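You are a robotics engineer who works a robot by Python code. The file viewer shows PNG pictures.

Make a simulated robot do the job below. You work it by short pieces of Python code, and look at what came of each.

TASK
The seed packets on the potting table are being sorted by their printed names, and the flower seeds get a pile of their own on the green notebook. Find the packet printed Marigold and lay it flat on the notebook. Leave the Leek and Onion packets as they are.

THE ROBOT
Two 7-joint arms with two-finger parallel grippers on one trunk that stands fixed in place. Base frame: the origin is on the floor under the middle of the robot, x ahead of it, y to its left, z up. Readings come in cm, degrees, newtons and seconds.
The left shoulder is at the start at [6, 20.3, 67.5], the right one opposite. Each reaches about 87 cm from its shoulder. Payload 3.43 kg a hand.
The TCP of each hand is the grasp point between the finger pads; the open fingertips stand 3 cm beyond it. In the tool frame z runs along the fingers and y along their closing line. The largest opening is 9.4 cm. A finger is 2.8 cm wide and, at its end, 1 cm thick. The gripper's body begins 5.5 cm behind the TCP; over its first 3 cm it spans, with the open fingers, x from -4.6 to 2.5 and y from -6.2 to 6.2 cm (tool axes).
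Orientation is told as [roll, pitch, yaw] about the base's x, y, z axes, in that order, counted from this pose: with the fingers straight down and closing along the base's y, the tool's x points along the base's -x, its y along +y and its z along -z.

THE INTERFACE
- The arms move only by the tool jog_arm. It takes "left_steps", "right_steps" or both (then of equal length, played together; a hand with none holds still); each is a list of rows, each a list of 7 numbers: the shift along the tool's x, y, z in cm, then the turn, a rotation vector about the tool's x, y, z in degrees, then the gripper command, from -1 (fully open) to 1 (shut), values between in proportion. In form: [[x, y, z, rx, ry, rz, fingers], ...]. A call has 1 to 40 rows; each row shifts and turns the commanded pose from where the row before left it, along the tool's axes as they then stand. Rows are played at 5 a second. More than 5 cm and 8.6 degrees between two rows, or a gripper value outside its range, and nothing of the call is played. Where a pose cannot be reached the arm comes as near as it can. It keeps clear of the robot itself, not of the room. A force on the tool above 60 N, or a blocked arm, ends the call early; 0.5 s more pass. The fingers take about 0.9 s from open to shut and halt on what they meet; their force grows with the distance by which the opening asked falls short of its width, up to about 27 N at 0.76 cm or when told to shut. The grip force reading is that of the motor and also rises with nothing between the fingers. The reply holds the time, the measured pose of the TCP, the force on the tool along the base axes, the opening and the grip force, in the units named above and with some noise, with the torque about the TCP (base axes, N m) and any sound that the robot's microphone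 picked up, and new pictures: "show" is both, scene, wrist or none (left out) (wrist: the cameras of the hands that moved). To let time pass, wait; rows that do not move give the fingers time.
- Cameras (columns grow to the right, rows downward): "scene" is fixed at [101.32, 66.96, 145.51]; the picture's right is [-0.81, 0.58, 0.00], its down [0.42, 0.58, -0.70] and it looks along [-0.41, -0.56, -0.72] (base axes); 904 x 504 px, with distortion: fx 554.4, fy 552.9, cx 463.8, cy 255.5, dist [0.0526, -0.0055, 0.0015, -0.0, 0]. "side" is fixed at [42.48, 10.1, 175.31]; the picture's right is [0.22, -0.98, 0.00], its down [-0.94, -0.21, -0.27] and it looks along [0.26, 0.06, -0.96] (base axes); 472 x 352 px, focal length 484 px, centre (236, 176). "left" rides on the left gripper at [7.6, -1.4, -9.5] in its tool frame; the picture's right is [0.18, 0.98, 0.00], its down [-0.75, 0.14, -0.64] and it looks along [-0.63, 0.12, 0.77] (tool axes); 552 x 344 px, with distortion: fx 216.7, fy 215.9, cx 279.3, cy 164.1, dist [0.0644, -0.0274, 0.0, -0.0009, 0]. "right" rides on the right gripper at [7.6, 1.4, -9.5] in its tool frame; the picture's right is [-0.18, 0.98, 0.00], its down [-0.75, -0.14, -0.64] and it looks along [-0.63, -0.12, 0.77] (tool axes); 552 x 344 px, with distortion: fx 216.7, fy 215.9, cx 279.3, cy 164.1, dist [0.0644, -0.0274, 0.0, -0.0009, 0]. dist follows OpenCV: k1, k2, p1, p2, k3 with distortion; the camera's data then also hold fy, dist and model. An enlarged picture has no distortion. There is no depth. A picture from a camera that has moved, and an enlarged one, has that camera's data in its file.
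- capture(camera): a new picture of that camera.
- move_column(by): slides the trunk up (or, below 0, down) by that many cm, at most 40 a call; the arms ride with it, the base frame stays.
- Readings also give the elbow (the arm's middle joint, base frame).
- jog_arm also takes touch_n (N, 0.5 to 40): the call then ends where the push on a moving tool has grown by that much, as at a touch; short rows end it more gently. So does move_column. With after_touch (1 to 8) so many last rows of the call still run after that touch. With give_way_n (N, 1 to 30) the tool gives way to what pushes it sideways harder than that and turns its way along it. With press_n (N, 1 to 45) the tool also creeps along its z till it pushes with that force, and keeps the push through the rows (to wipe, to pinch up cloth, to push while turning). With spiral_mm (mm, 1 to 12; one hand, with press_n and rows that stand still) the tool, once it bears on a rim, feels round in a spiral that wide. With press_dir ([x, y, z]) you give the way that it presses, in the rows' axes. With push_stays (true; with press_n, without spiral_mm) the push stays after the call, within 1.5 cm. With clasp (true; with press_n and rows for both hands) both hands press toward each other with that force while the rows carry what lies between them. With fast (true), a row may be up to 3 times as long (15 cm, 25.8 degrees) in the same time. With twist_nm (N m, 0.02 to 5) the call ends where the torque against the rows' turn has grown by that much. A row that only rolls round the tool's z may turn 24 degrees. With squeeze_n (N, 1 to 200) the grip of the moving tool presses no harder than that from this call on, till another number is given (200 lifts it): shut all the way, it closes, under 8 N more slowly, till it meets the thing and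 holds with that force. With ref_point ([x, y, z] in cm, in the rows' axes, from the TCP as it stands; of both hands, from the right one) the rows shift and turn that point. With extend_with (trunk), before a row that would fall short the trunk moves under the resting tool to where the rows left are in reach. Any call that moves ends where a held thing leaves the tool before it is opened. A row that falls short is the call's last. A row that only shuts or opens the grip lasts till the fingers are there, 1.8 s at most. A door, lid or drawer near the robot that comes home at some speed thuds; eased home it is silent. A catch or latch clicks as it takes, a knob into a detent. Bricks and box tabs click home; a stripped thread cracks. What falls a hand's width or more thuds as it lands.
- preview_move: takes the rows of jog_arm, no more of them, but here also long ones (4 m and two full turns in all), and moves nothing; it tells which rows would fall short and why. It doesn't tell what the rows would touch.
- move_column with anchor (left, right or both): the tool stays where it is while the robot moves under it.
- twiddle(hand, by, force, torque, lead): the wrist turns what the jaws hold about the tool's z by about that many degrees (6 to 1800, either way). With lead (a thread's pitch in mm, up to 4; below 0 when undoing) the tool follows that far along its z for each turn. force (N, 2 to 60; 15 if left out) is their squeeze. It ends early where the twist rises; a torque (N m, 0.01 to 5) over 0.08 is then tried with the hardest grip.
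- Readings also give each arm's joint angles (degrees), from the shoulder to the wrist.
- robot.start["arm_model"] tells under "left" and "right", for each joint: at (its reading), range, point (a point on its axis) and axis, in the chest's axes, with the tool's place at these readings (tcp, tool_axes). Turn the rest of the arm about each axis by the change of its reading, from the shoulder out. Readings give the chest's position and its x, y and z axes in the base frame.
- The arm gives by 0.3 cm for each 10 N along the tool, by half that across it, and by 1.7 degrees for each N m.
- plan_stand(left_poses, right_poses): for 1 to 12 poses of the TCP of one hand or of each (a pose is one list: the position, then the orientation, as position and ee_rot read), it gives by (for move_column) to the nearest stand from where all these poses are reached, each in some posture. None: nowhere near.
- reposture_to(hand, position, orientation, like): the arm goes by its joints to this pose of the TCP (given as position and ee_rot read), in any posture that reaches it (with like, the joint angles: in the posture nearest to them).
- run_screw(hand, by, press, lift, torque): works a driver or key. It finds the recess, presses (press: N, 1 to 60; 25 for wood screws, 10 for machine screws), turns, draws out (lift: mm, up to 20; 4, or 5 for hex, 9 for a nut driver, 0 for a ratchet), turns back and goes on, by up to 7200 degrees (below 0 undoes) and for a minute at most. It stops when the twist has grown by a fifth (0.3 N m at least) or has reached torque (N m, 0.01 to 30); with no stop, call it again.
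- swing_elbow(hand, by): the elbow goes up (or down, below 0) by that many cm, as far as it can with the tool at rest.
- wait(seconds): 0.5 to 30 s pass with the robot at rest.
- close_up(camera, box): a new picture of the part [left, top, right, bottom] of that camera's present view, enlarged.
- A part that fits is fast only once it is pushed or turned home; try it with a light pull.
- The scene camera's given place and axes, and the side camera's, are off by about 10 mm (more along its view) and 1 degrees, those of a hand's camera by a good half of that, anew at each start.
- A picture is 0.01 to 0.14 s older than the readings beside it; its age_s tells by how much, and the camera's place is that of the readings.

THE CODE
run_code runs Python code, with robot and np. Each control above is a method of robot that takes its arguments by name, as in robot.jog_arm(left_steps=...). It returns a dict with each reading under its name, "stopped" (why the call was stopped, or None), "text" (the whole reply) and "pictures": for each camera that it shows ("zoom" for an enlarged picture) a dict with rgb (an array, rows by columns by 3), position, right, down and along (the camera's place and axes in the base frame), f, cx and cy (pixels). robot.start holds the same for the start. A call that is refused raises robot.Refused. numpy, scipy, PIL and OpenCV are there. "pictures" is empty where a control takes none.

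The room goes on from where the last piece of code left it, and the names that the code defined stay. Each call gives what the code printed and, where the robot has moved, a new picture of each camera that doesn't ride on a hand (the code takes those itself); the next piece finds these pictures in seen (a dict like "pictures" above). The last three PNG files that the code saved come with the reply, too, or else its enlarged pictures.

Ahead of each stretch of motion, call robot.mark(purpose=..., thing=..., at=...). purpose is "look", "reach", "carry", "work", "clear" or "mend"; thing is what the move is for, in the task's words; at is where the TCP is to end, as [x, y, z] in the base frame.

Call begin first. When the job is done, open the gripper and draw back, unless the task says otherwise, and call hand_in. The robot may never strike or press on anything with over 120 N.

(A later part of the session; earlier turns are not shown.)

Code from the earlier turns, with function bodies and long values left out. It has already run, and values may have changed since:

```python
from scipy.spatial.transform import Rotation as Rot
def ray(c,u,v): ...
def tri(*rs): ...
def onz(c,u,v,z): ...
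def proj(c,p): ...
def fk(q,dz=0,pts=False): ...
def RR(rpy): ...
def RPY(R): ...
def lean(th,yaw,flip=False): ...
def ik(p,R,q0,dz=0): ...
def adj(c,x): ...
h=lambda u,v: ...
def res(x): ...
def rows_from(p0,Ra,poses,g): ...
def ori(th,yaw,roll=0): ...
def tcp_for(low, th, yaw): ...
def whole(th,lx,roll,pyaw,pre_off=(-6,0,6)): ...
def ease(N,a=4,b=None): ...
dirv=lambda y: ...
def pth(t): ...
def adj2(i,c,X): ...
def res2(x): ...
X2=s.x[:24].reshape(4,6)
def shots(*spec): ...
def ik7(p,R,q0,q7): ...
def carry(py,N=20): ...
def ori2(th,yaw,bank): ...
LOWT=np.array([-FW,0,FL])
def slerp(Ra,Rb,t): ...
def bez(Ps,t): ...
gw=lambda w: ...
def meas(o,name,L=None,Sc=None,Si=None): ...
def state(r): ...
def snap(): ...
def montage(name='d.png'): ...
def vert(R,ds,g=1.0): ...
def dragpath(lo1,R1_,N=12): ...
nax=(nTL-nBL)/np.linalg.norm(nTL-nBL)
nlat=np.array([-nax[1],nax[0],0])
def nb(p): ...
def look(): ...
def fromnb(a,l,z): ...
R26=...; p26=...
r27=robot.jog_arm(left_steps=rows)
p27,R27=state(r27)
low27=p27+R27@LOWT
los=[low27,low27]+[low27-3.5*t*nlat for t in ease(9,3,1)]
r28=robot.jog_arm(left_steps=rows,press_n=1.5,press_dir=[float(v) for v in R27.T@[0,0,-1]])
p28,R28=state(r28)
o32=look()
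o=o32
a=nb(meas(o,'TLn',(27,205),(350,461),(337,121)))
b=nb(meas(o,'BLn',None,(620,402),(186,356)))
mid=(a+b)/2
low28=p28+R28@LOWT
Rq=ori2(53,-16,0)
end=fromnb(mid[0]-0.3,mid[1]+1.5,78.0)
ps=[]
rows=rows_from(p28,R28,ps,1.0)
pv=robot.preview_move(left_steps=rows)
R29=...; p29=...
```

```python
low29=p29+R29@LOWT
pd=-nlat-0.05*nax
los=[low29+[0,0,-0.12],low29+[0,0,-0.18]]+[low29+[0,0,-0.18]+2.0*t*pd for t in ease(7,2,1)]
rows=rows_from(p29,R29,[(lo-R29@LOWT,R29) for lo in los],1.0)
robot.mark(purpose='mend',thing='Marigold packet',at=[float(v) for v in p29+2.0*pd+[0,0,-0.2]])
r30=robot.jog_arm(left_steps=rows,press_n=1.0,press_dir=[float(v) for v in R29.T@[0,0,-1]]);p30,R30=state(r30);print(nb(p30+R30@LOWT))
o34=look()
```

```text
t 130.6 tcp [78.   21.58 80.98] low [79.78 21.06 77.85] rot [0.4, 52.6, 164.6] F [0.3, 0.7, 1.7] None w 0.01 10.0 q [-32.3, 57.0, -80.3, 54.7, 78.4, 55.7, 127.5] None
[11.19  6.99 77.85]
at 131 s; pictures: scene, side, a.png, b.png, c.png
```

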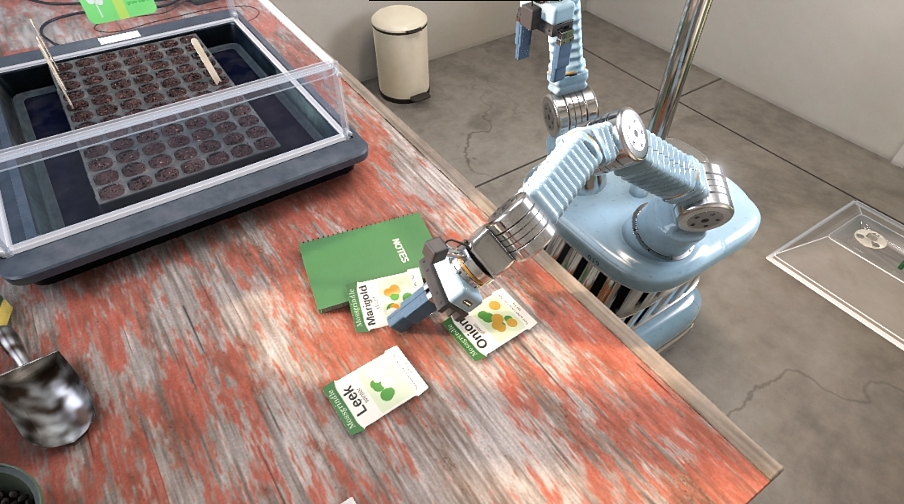

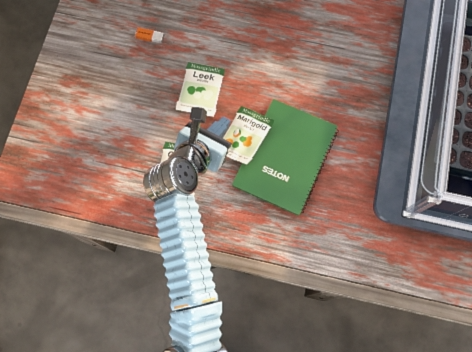

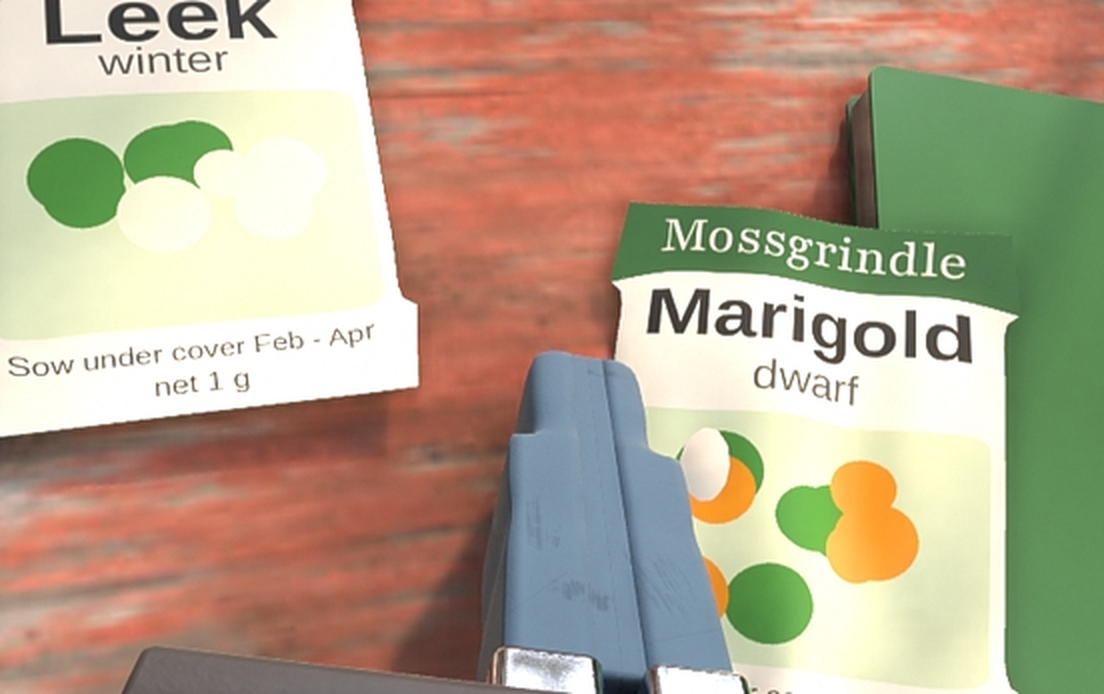

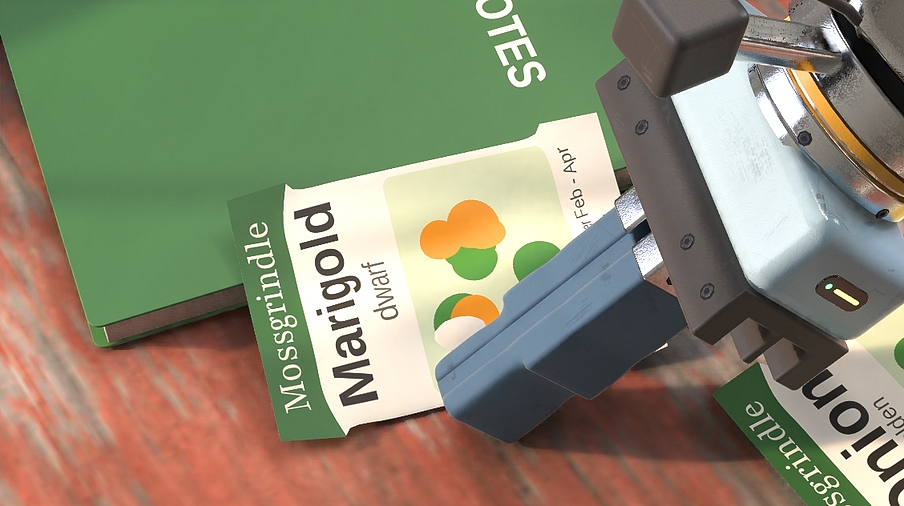

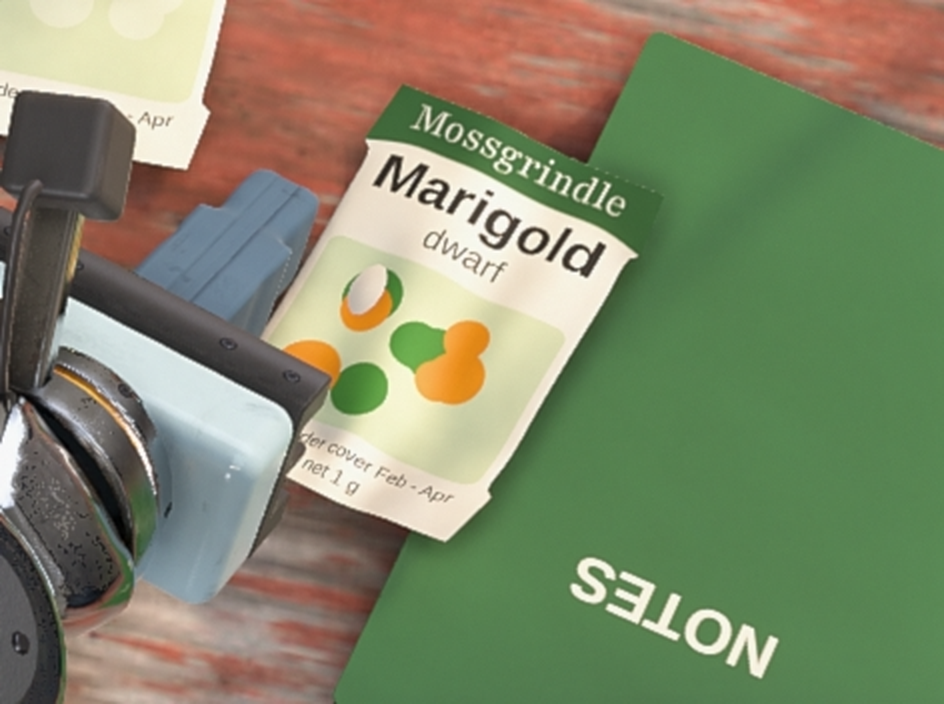

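```python
low30=p30+R30@LOWT
pd=-nlat-0.04*nax
los=[low30+s*pd+[0,0,np.interp(s,[0,0.3,2.2,3.2,4.2,5.2],[0,0.03,0.03,0.3,0.7,1.0])] for s in 5.2*ease(15,2,2)]
rows=rows_from(p30,R30,[(lo-R30@LOWT,R30) for lo in los],1.0)
robot.mark(purpose='mend',thing='Marigold packet',at=[float(v) for v in los[-1]-R30@LOWT])
r31=robot.jog_arm(left_steps=rows);p31,R31=state(r31);print(nb(p31+R31@LOWT))
def look(): return shots(('left',[170,40,480,234]),('scene',[300,225,460,325]),('side',[220,100,320,190]))
o35=look()
```

```text
t 134.0 tcp [76.38 16.53 81.97] low [78.15 16.01 78.84] rot [0.4, 52.4, 164.4] F [0.2, -0.5, -0.6] None w 0.01 9.6 q [-40.2, 56.9, -81.4, 59.4, 75.8, 53.2, 130.5] None
[10.65  1.71 78.84]
at 134 s; pictures: scene, side, a.png, b.png, c.png
```

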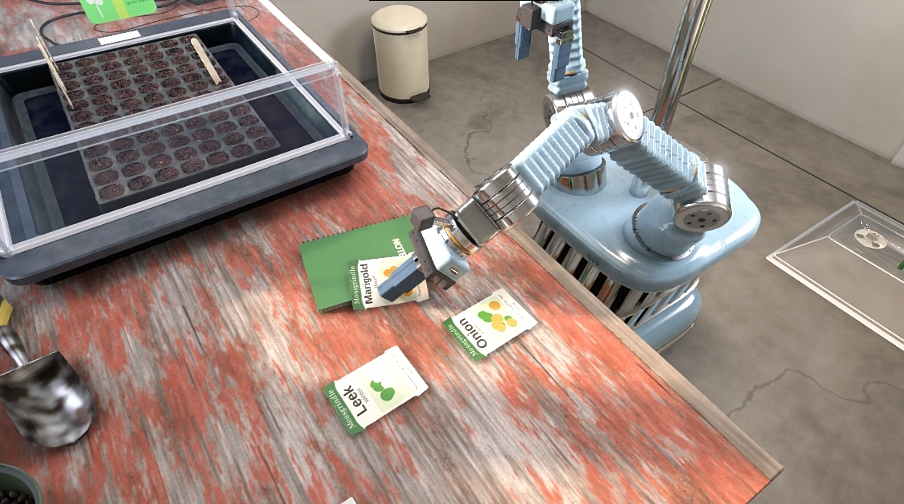

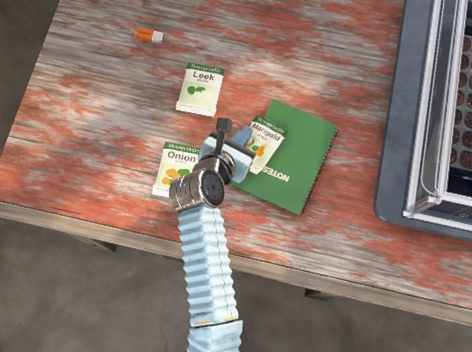

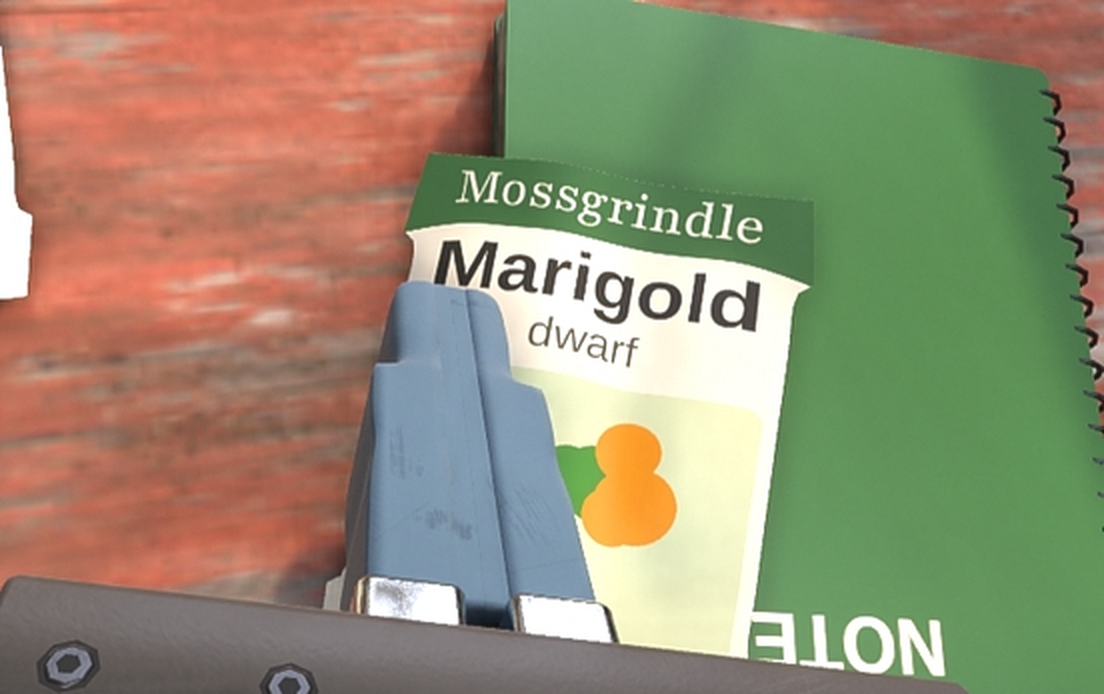

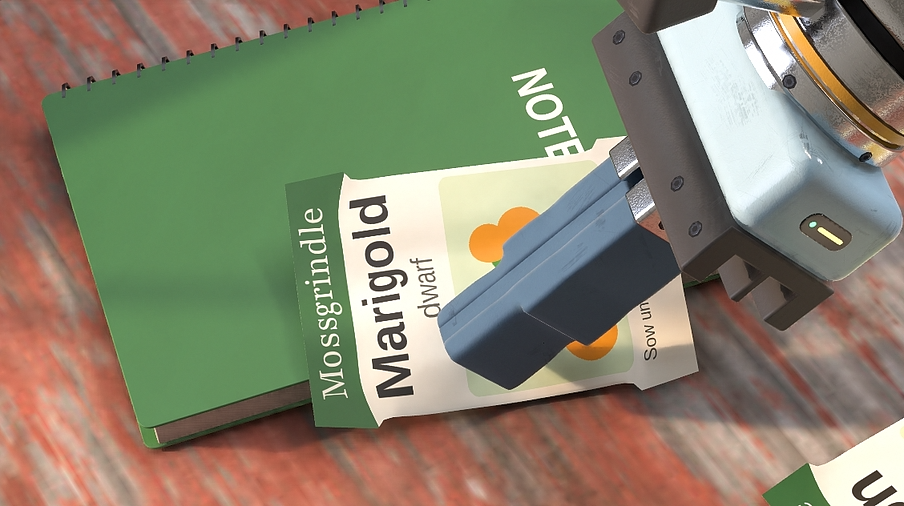

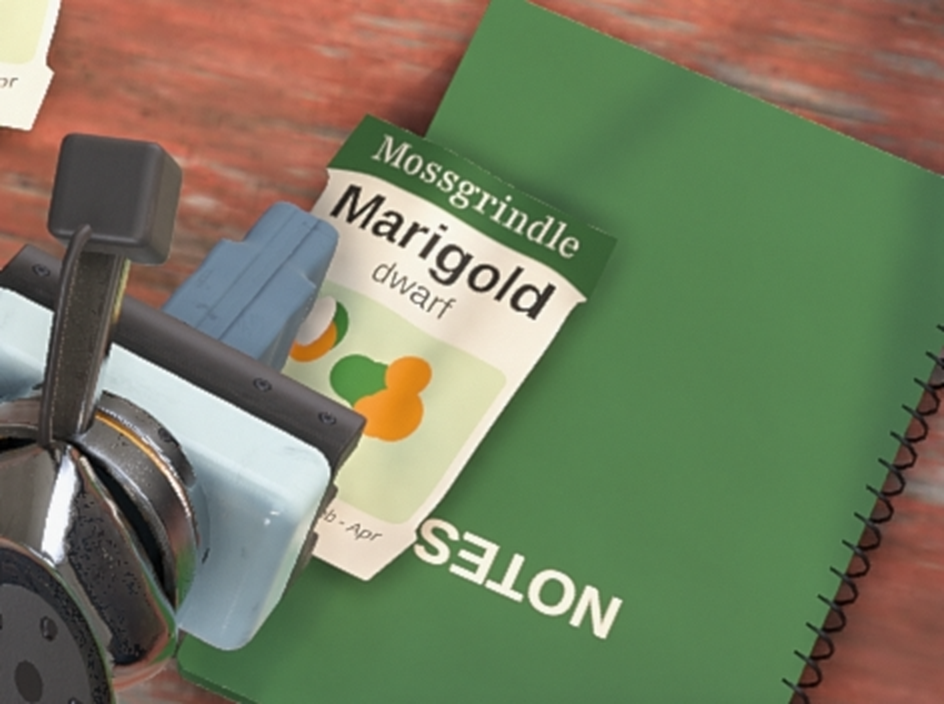

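```python
o=o35
tl=nb(meas(o,'TL',(430,153),(314,427),(368,114)));tr=nb(meas(o,'TR',(814,202),(286,183),(617,237)))
br=nb(onz(adj2(1,o[2],X2),*h(366,582),79.9));bl=nb(onz(adj2(0,o[1],X2),698,371,78.8))
cen=(tl+tr+br+bl)/4;print(tl,tr,br,bl,cen)
low31=p31+R31@LOWT
end=fromnb(cen[0],min(cen[1]-0.2,-1.5),79.7)
los=[low31+[0,0,0.2],low31+[0,0,0.5],low31+[0,0,0.9]]
a0=los[-1]
for t in ease(9,1,3): los.append(bez([a0,a0+[0,0,1.4],end+[0,0,1.6],end+[0,0,0.5],end],t))
rows=rows_from(p31,R31,[(lo-R31@LOWT,R31) for lo in los],1.0)
robot.mark(purpose='mend',thing='Marigold packet',at=[float(v) for v in los[-1]-R31@LOWT])
r32=robot.jog_arm(left_steps=rows);p32,R32=state(r32);print(nb(p32+R32@LOWT))
o36=look()
```

```text
TL [83.84 14.79 78.73] [0.16 0.03 0.14]
TR [80.8   7.54 81.04] [0.1  0.06 0.06]
[16.47  1.7  78.73] [15.01 -6.03 81.04] [ 3.94 -3.85 79.9 ] [ 5.24  4.08 78.8 ] [10.17 -1.02 79.62]
t 136.9 tcp [75.4  13.38 82.59] low [77.17 12.86 79.46] rot [0.4, 52.4, 164.4] F [0.1, -0.3, 0.1] None w 0.01 9.9 q [-45.1, 57.6, -83.6, 61.9, 75.4, 52.6, 132.6] None
[10.35 -1.58 79.46]
at 137 s; pictures: scene, side, a.png, b.png, c.png
```

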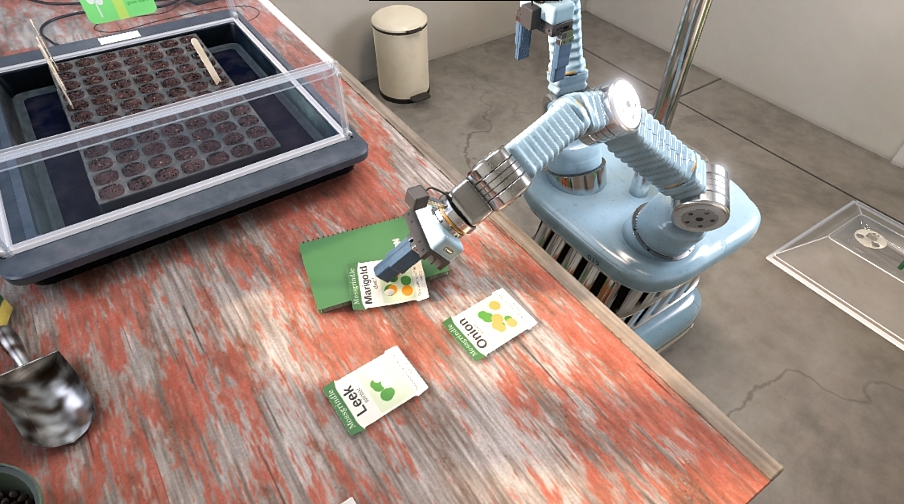

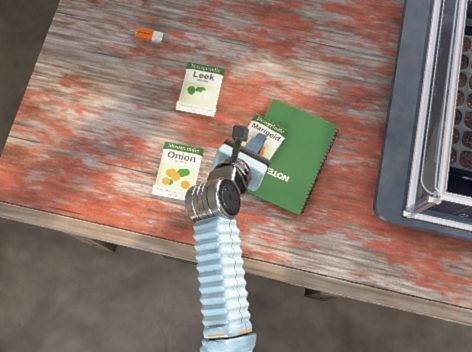

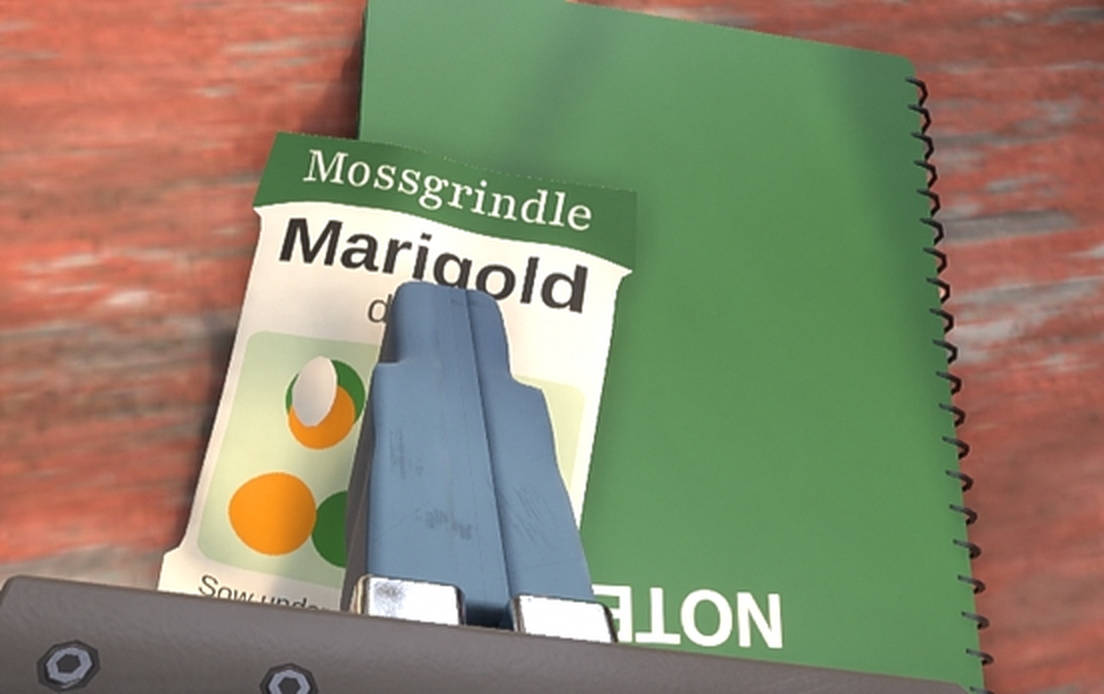

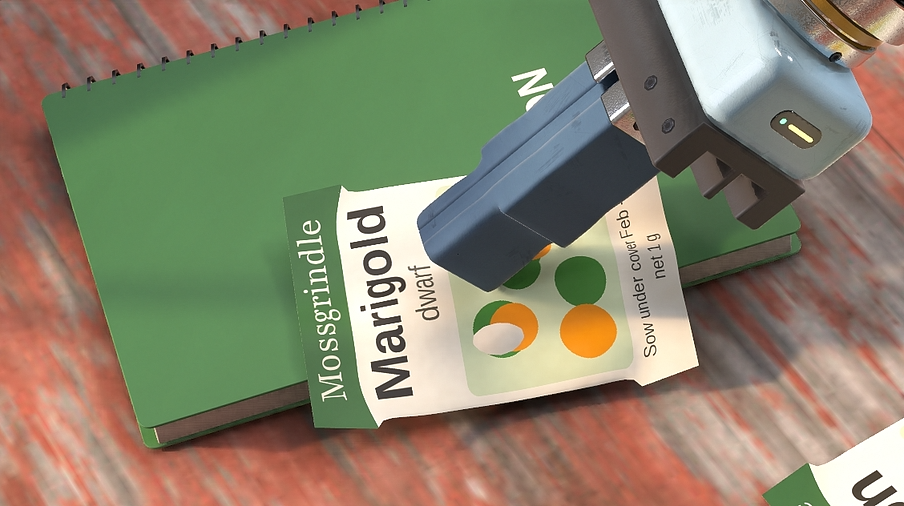

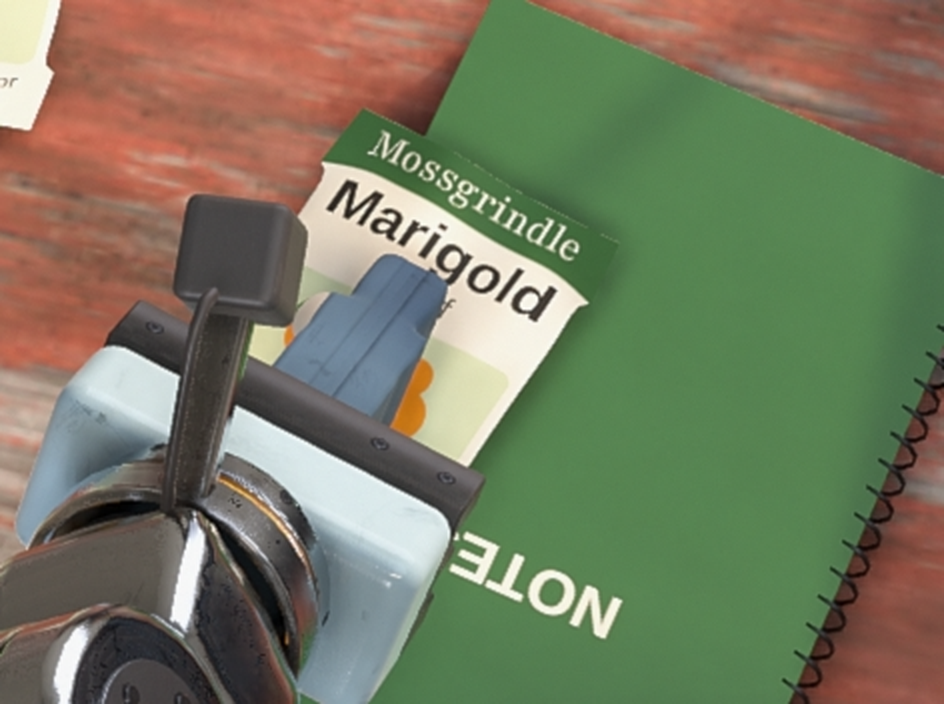

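```python
low32=p32+R32@LOWT
ps=[(p32,R32),(p32,R32)]
for t in ease(15,3,2):
    lo=low32+t*(-6.3*nlat+0.2*nax);Ri=Rot.from_euler('z',10*t,degrees=True).as_matrix()@R32;ps.append((lo-Ri@LOWT,Ri))
rows=rows_from(p32,R32,ps,1.0)
pv=robot.preview_move(left_steps=rows);print(pv['text'])
def look(): return shots(('left',[130,40,440,234]),('scene',[295,210,455,315]),('side',[230,100,340,210]))
if 'every row is in reach' in pv['text']:
    robot.mark(purpose='mend',thing='Marigold packet',at=[float(v) for v in ps[-1][0]])
    r33=robot.jog_arm(left_steps=rows,press_n=1.2,press_dir=[float(v) for v in R32.T@[0,0,-1]]);p33,R33=state(r33);print(nb(p33+R33@LOWT),r33['left_elbow'])
    o37=look()
```

```text
every row is in reach
t 140.6 tcp [74.14  6.89 82.48] low [76.    6.69 79.36] rot [0.1, 52.9, 174.0] F [-0.4, 0.5, 1.6] None w 0.01 9.5 q [-54.9, 64.8, -89.9, 64.5, 70.0, 47.1, 151.3] None
[10.5  -7.86 79.36] [26.69, 3.44, 89.34]
at 143 s; pictures: scene, side, a.png, b.png, c.png
```

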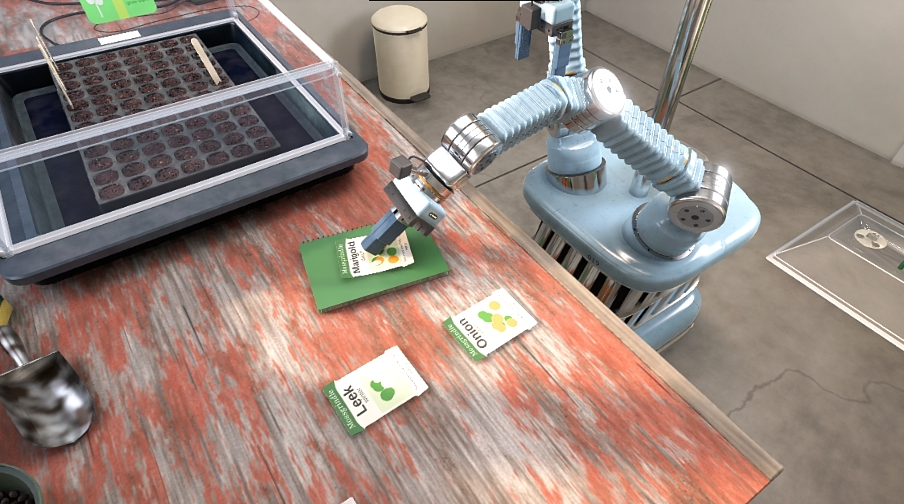

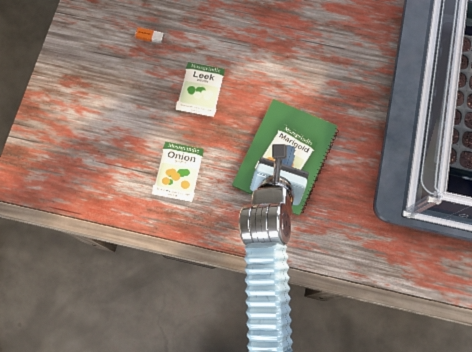

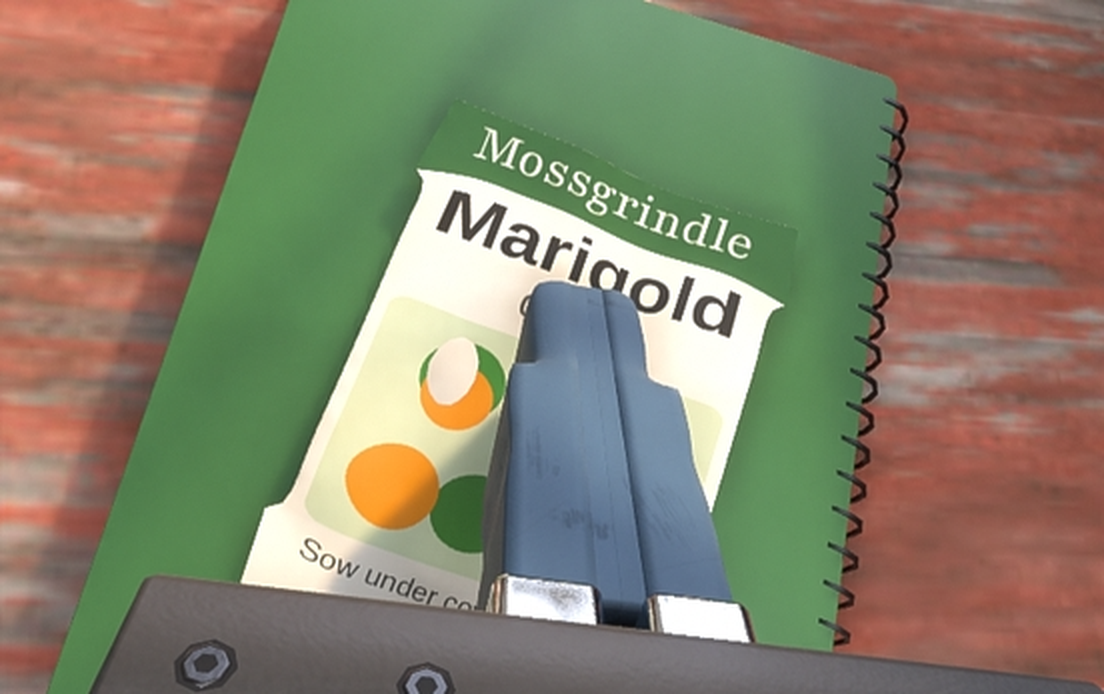

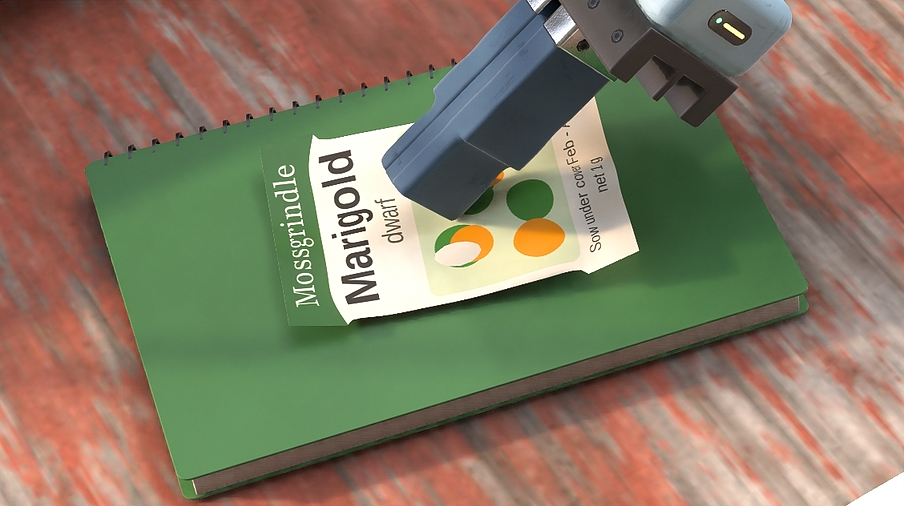

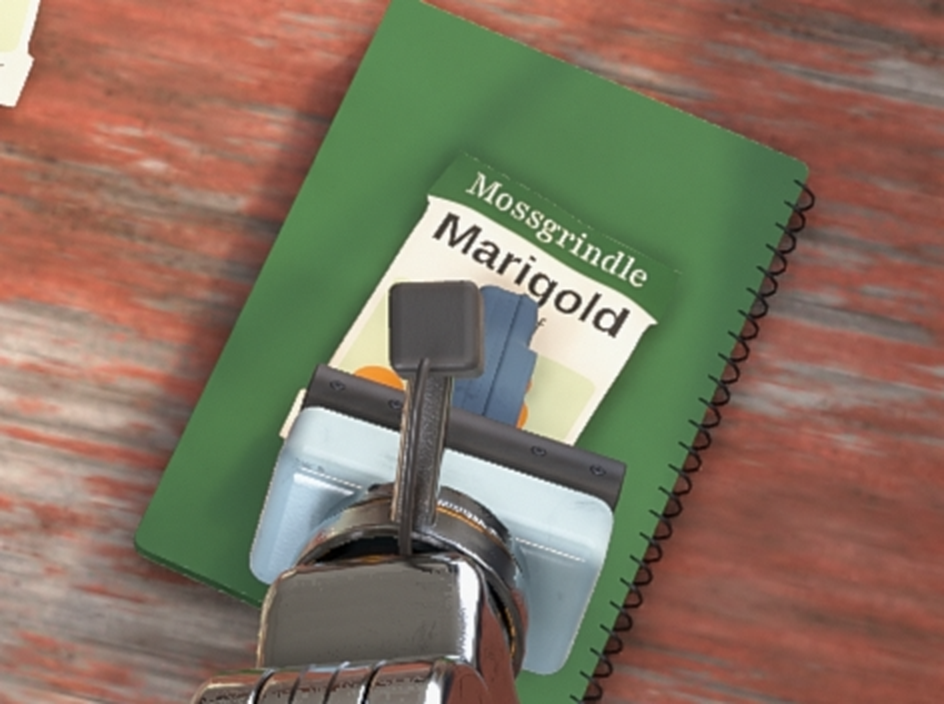

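```python
print(r33['right_force'],r33['right_position'])
los=[p33]
for d in (.1,.12,.15,.15,.2,.3,.45): los.append(los[-1]+[0,0,d])
ps=[(p,R33) for p in los[1:]];gs=[1.0]*len(ps)
a0=los[-1];end=p33+[-3.5,6.0,5.5];Rq=ori2(53,-20,0)
for t in ease(8,1,2):
    ps.append((bez([a0,a0+[0,0.5,2.5],end],t),slerp(R33,Rq,t)));gs.append(float(np.clip(1-2*(t-0.1)/0.7,-1,1)))
rows=rows_from(p33,R33,ps,gs)
pv=robot.preview_move(left_steps=rows);print(pv['text'])
if 'every row is in reach' in pv['text']:
    robot.mark(purpose='clear',thing='Marigold packet',at=[float(v) for v in end])
    r34=robot.jog_arm(left_steps=rows);p34,R34=state(r34);print(r34['left_elbow'],r34['right_force'])
    o38=shots(('left',[190,40,470,215]),('scene',[315,215,440,290]),('side',[250,112,330,190]))
```

```text
[-0.5, 0.3, -0.4] [30.28, -7.9, 94.8]
every row is in reach
t 149.9 tcp [70.67 12.95 87.79] low [72.43 12.31 84.67] rot [0.1, 52.9, 160.2] F [0.7, 0.0, 0.4] None w 9.4 0.1 q [-52.8, 49.9, -85.1, 67.0, 69.3, 55.3, 130.4] None
[24.95, 10.02, 94.68] [-0.5, 0.2, -0.2]
at 150 s; pictures: scene, side, a.png, b.png, c.png
```

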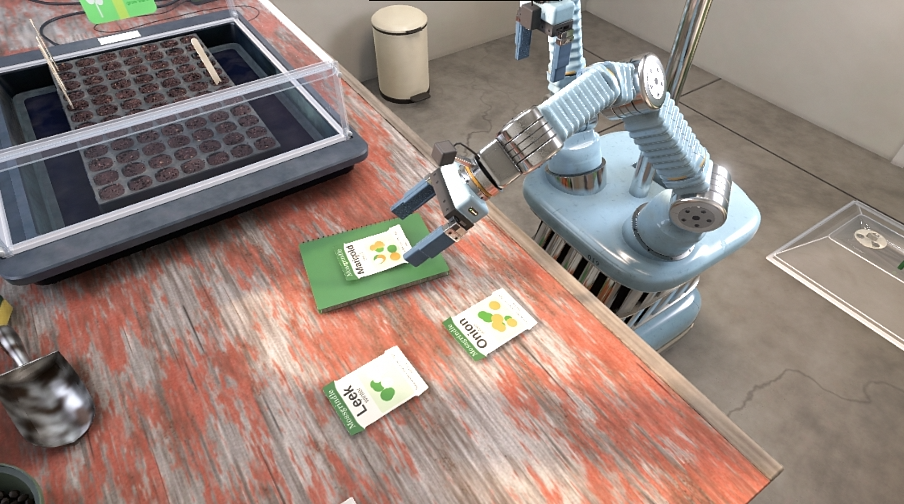

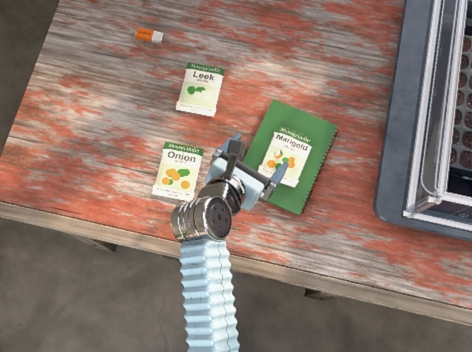

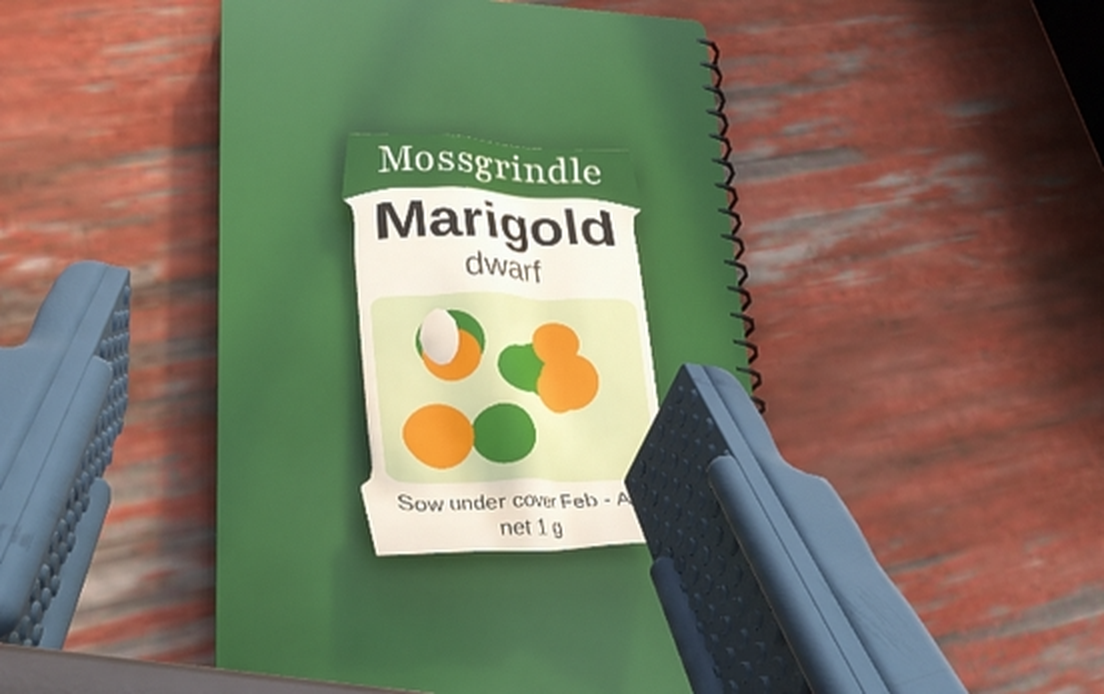

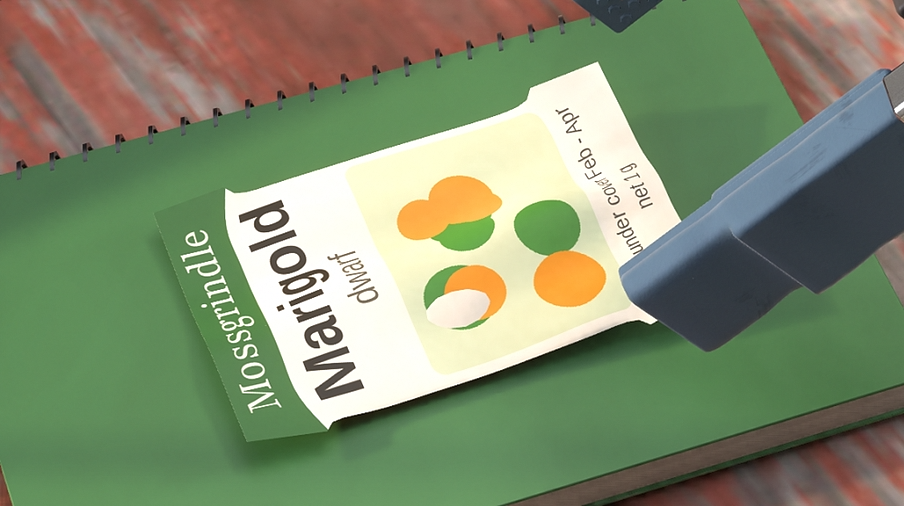

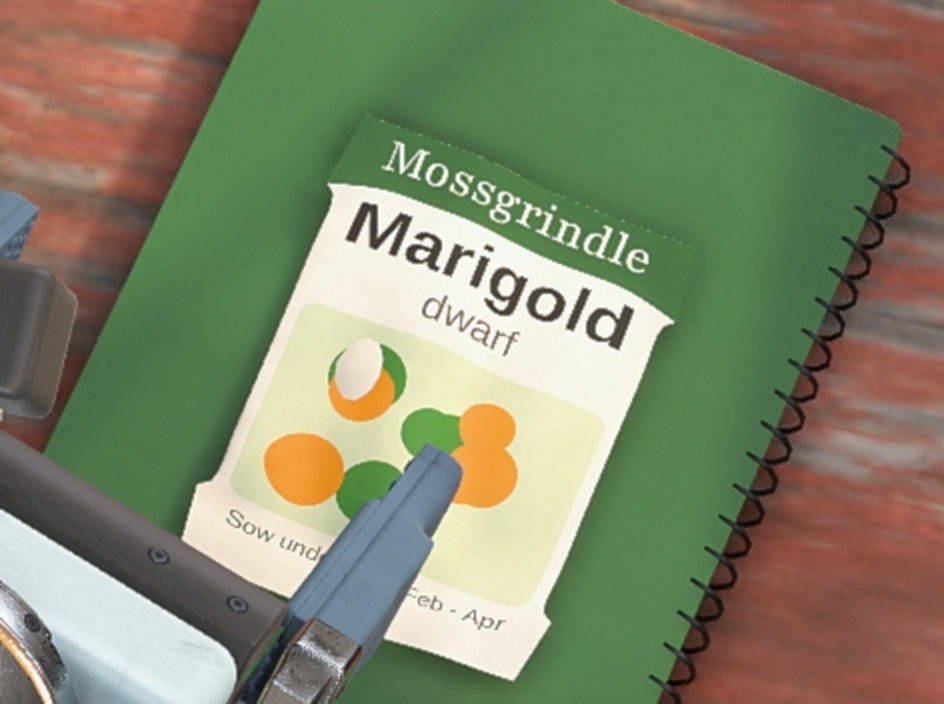

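```python
o=o38
pts={}
pts['TL']=meas(o,'TL',(349,132),(247,442),(368,115))
pts['TLn']=meas(o,'TLn',(343,200),(328,430),(328,184))
pts['TR']=meas(o,'TR',(629,151),(155,211),(696,247))
pts['TRn']=meas(o,'TRn',(641,209),(225,188),(675,322))
pts['BR']=meas(o,'BR',None,(598,62),(515,682))
pts['BRn']=meas(o,'BRn',None,(531,88),(551,622))
pts['blob']=meas(o,'blob',(439,336),(457,309),(359,369))
pts['orange']=meas(o,'orange',(438,436),(570,278),(304,469))
pts['green']=meas(o,'green',(504,433),(547,227),None)
pts['or3']=meas(o,'or3',(555,345),(422,220),(487,430))
pts['1']=meas(o,'1',(544,528),(635,180),None)
pts['idot']=meas(o,'idot',(488,208),(266,297),(489,239))
pts['s']=meas(o,'s',(441,164),(243,347),(461,188))
for k,v in pts.items(): print(k,nb(v))
```

```text
TL [82.2   9.8  79.57] [0.1  0.04 0.09]
TLn [80.41 10.36 79.31] [0.08 0.01 0.08]
TR [80.65  1.76 79.44] [0.06 0.03 0.04]
TRn [78.84  1.89 79.31] [0.08 0.02 0.06]
BR [69.36  3.91 80.09] [0.02 0.02]
BRn [71.03  3.35 79.66] [0.02 0.02]
blob [76.12  8.75 79.36] [0.08 0.02 0.07]
orange [73.45  9.51 79.48] [0.08 0.03 0.06]
green [73.17  7.96 79.79] [0. 0.]
or3 [75.35  5.6  79.27] [0.07 0.03 0.05]
1 [70.55  7.58 79.63] [0.06 0.06]
idot [79.68  6.37 79.65] [0.26 0.26 0.05]
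s [80.92  7.36 79.64] [0.19 0.13 0.13]
TL [15.9  -3.52 79.57]
TLn [14.04 -3.35 79.31]
TR [ 16.07 -11.71  79.44]
TRn [ 14.27 -11.96  79.31]
BR [  4.59 -11.96  80.09]
BRn [  6.33 -12.16  79.66]
blob [10.18 -5.82 79.36]
orange [ 7.41 -5.63 79.48]
green [ 7.46 -7.21 79.79]
or3 [10.09 -9.06 79.27]
1 [ 4.97 -8.13 79.63]
idot [14.16 -7.4  79.65]
s [15.16 -6.18 79.64]
at 150 s; pictures: none, as the robot has not moved
```

```python
end=np.array([60.0,20.0,95.0]);Rq=ori2(48,-20,0)
ps=[(p34+(end-p34)*t,slerp(R34,Rq,t)) for t in ease(8,2,2)]
rows=rows_from(p34,R34,ps,-1.0)
pv=robot.preview_move(left_steps=rows);print(pv['text'])
if 'every row is in reach' in pv['text']:
    robot.mark(purpose='clear',thing='Marigold packet',at=[float(v) for v in end])
    r35=robot.jog_arm(left_steps=rows);p35,R35=state(r35);print(r35['left_elbow'],r35['right_force'])
o39=shots(('scene',[280,190,560,380]),('side',[140,50,350,230]))
```

```text
every row is in reach
t 152.0 tcp [60.19 20.   95.13] low [61.7  19.45 91.87] rot [0.0, 48.2, 159.9] F [0.0, 0.4, 0.3] None w 9.4 0.1 q [-65.8, 38.8, -100.7, 72.6, 57.4, 68.6, 130.4] None
[17.83, 12.9, 99.07] [0.2, 0.1, -0.9]
at 152 s; pictures: scene, side, a.png, b.png
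```

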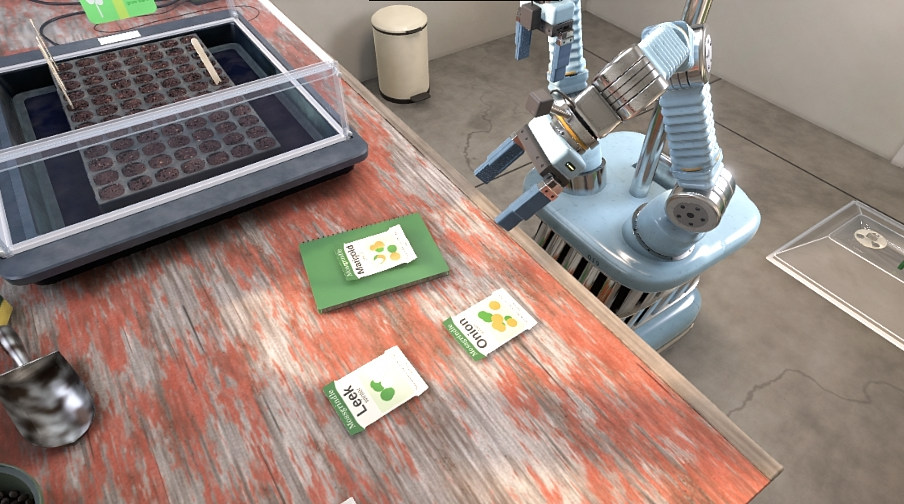

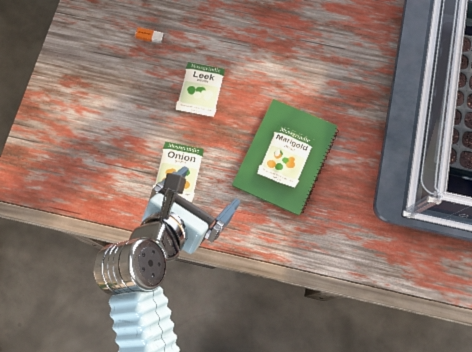

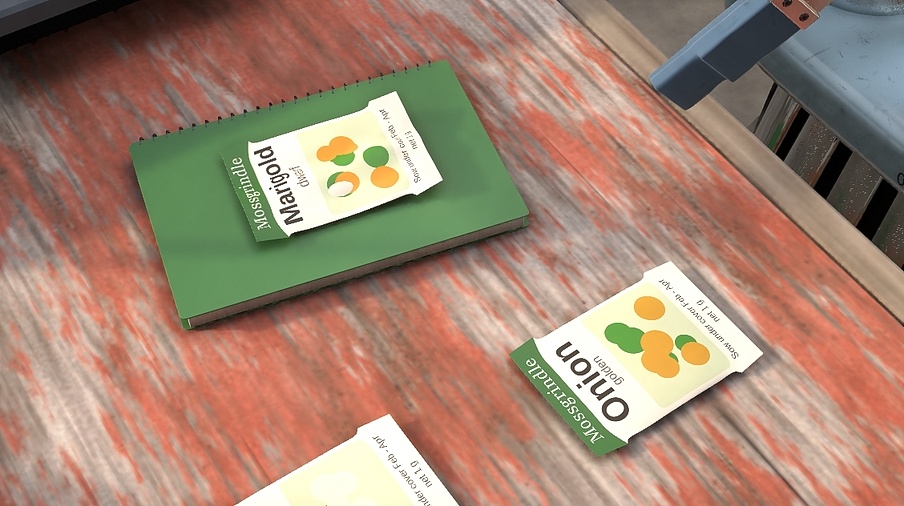

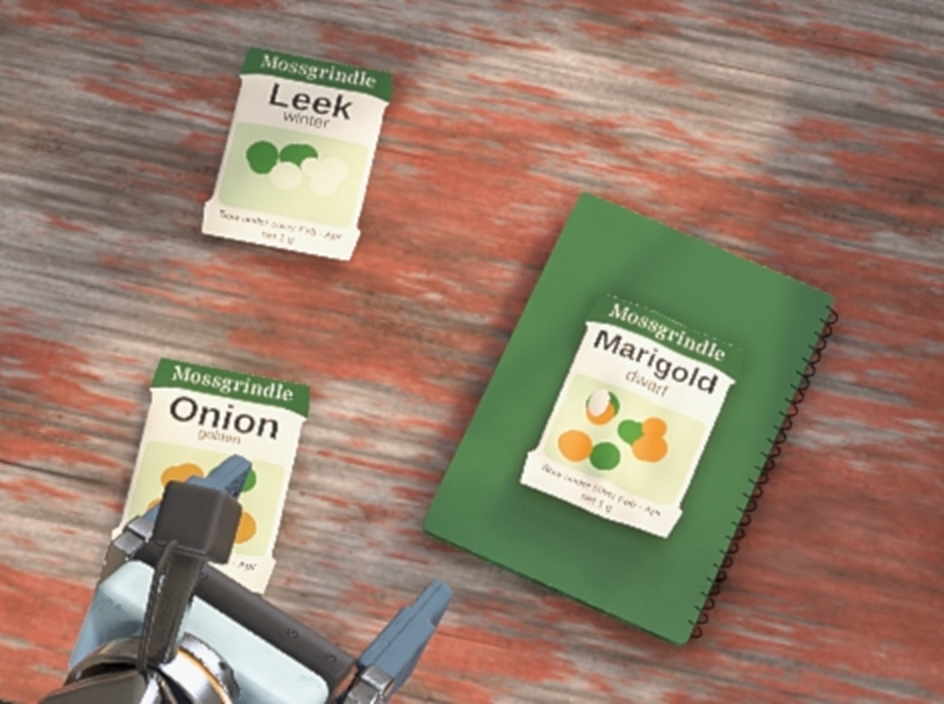

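Request:
hand_in()

```text
Handed in.
```

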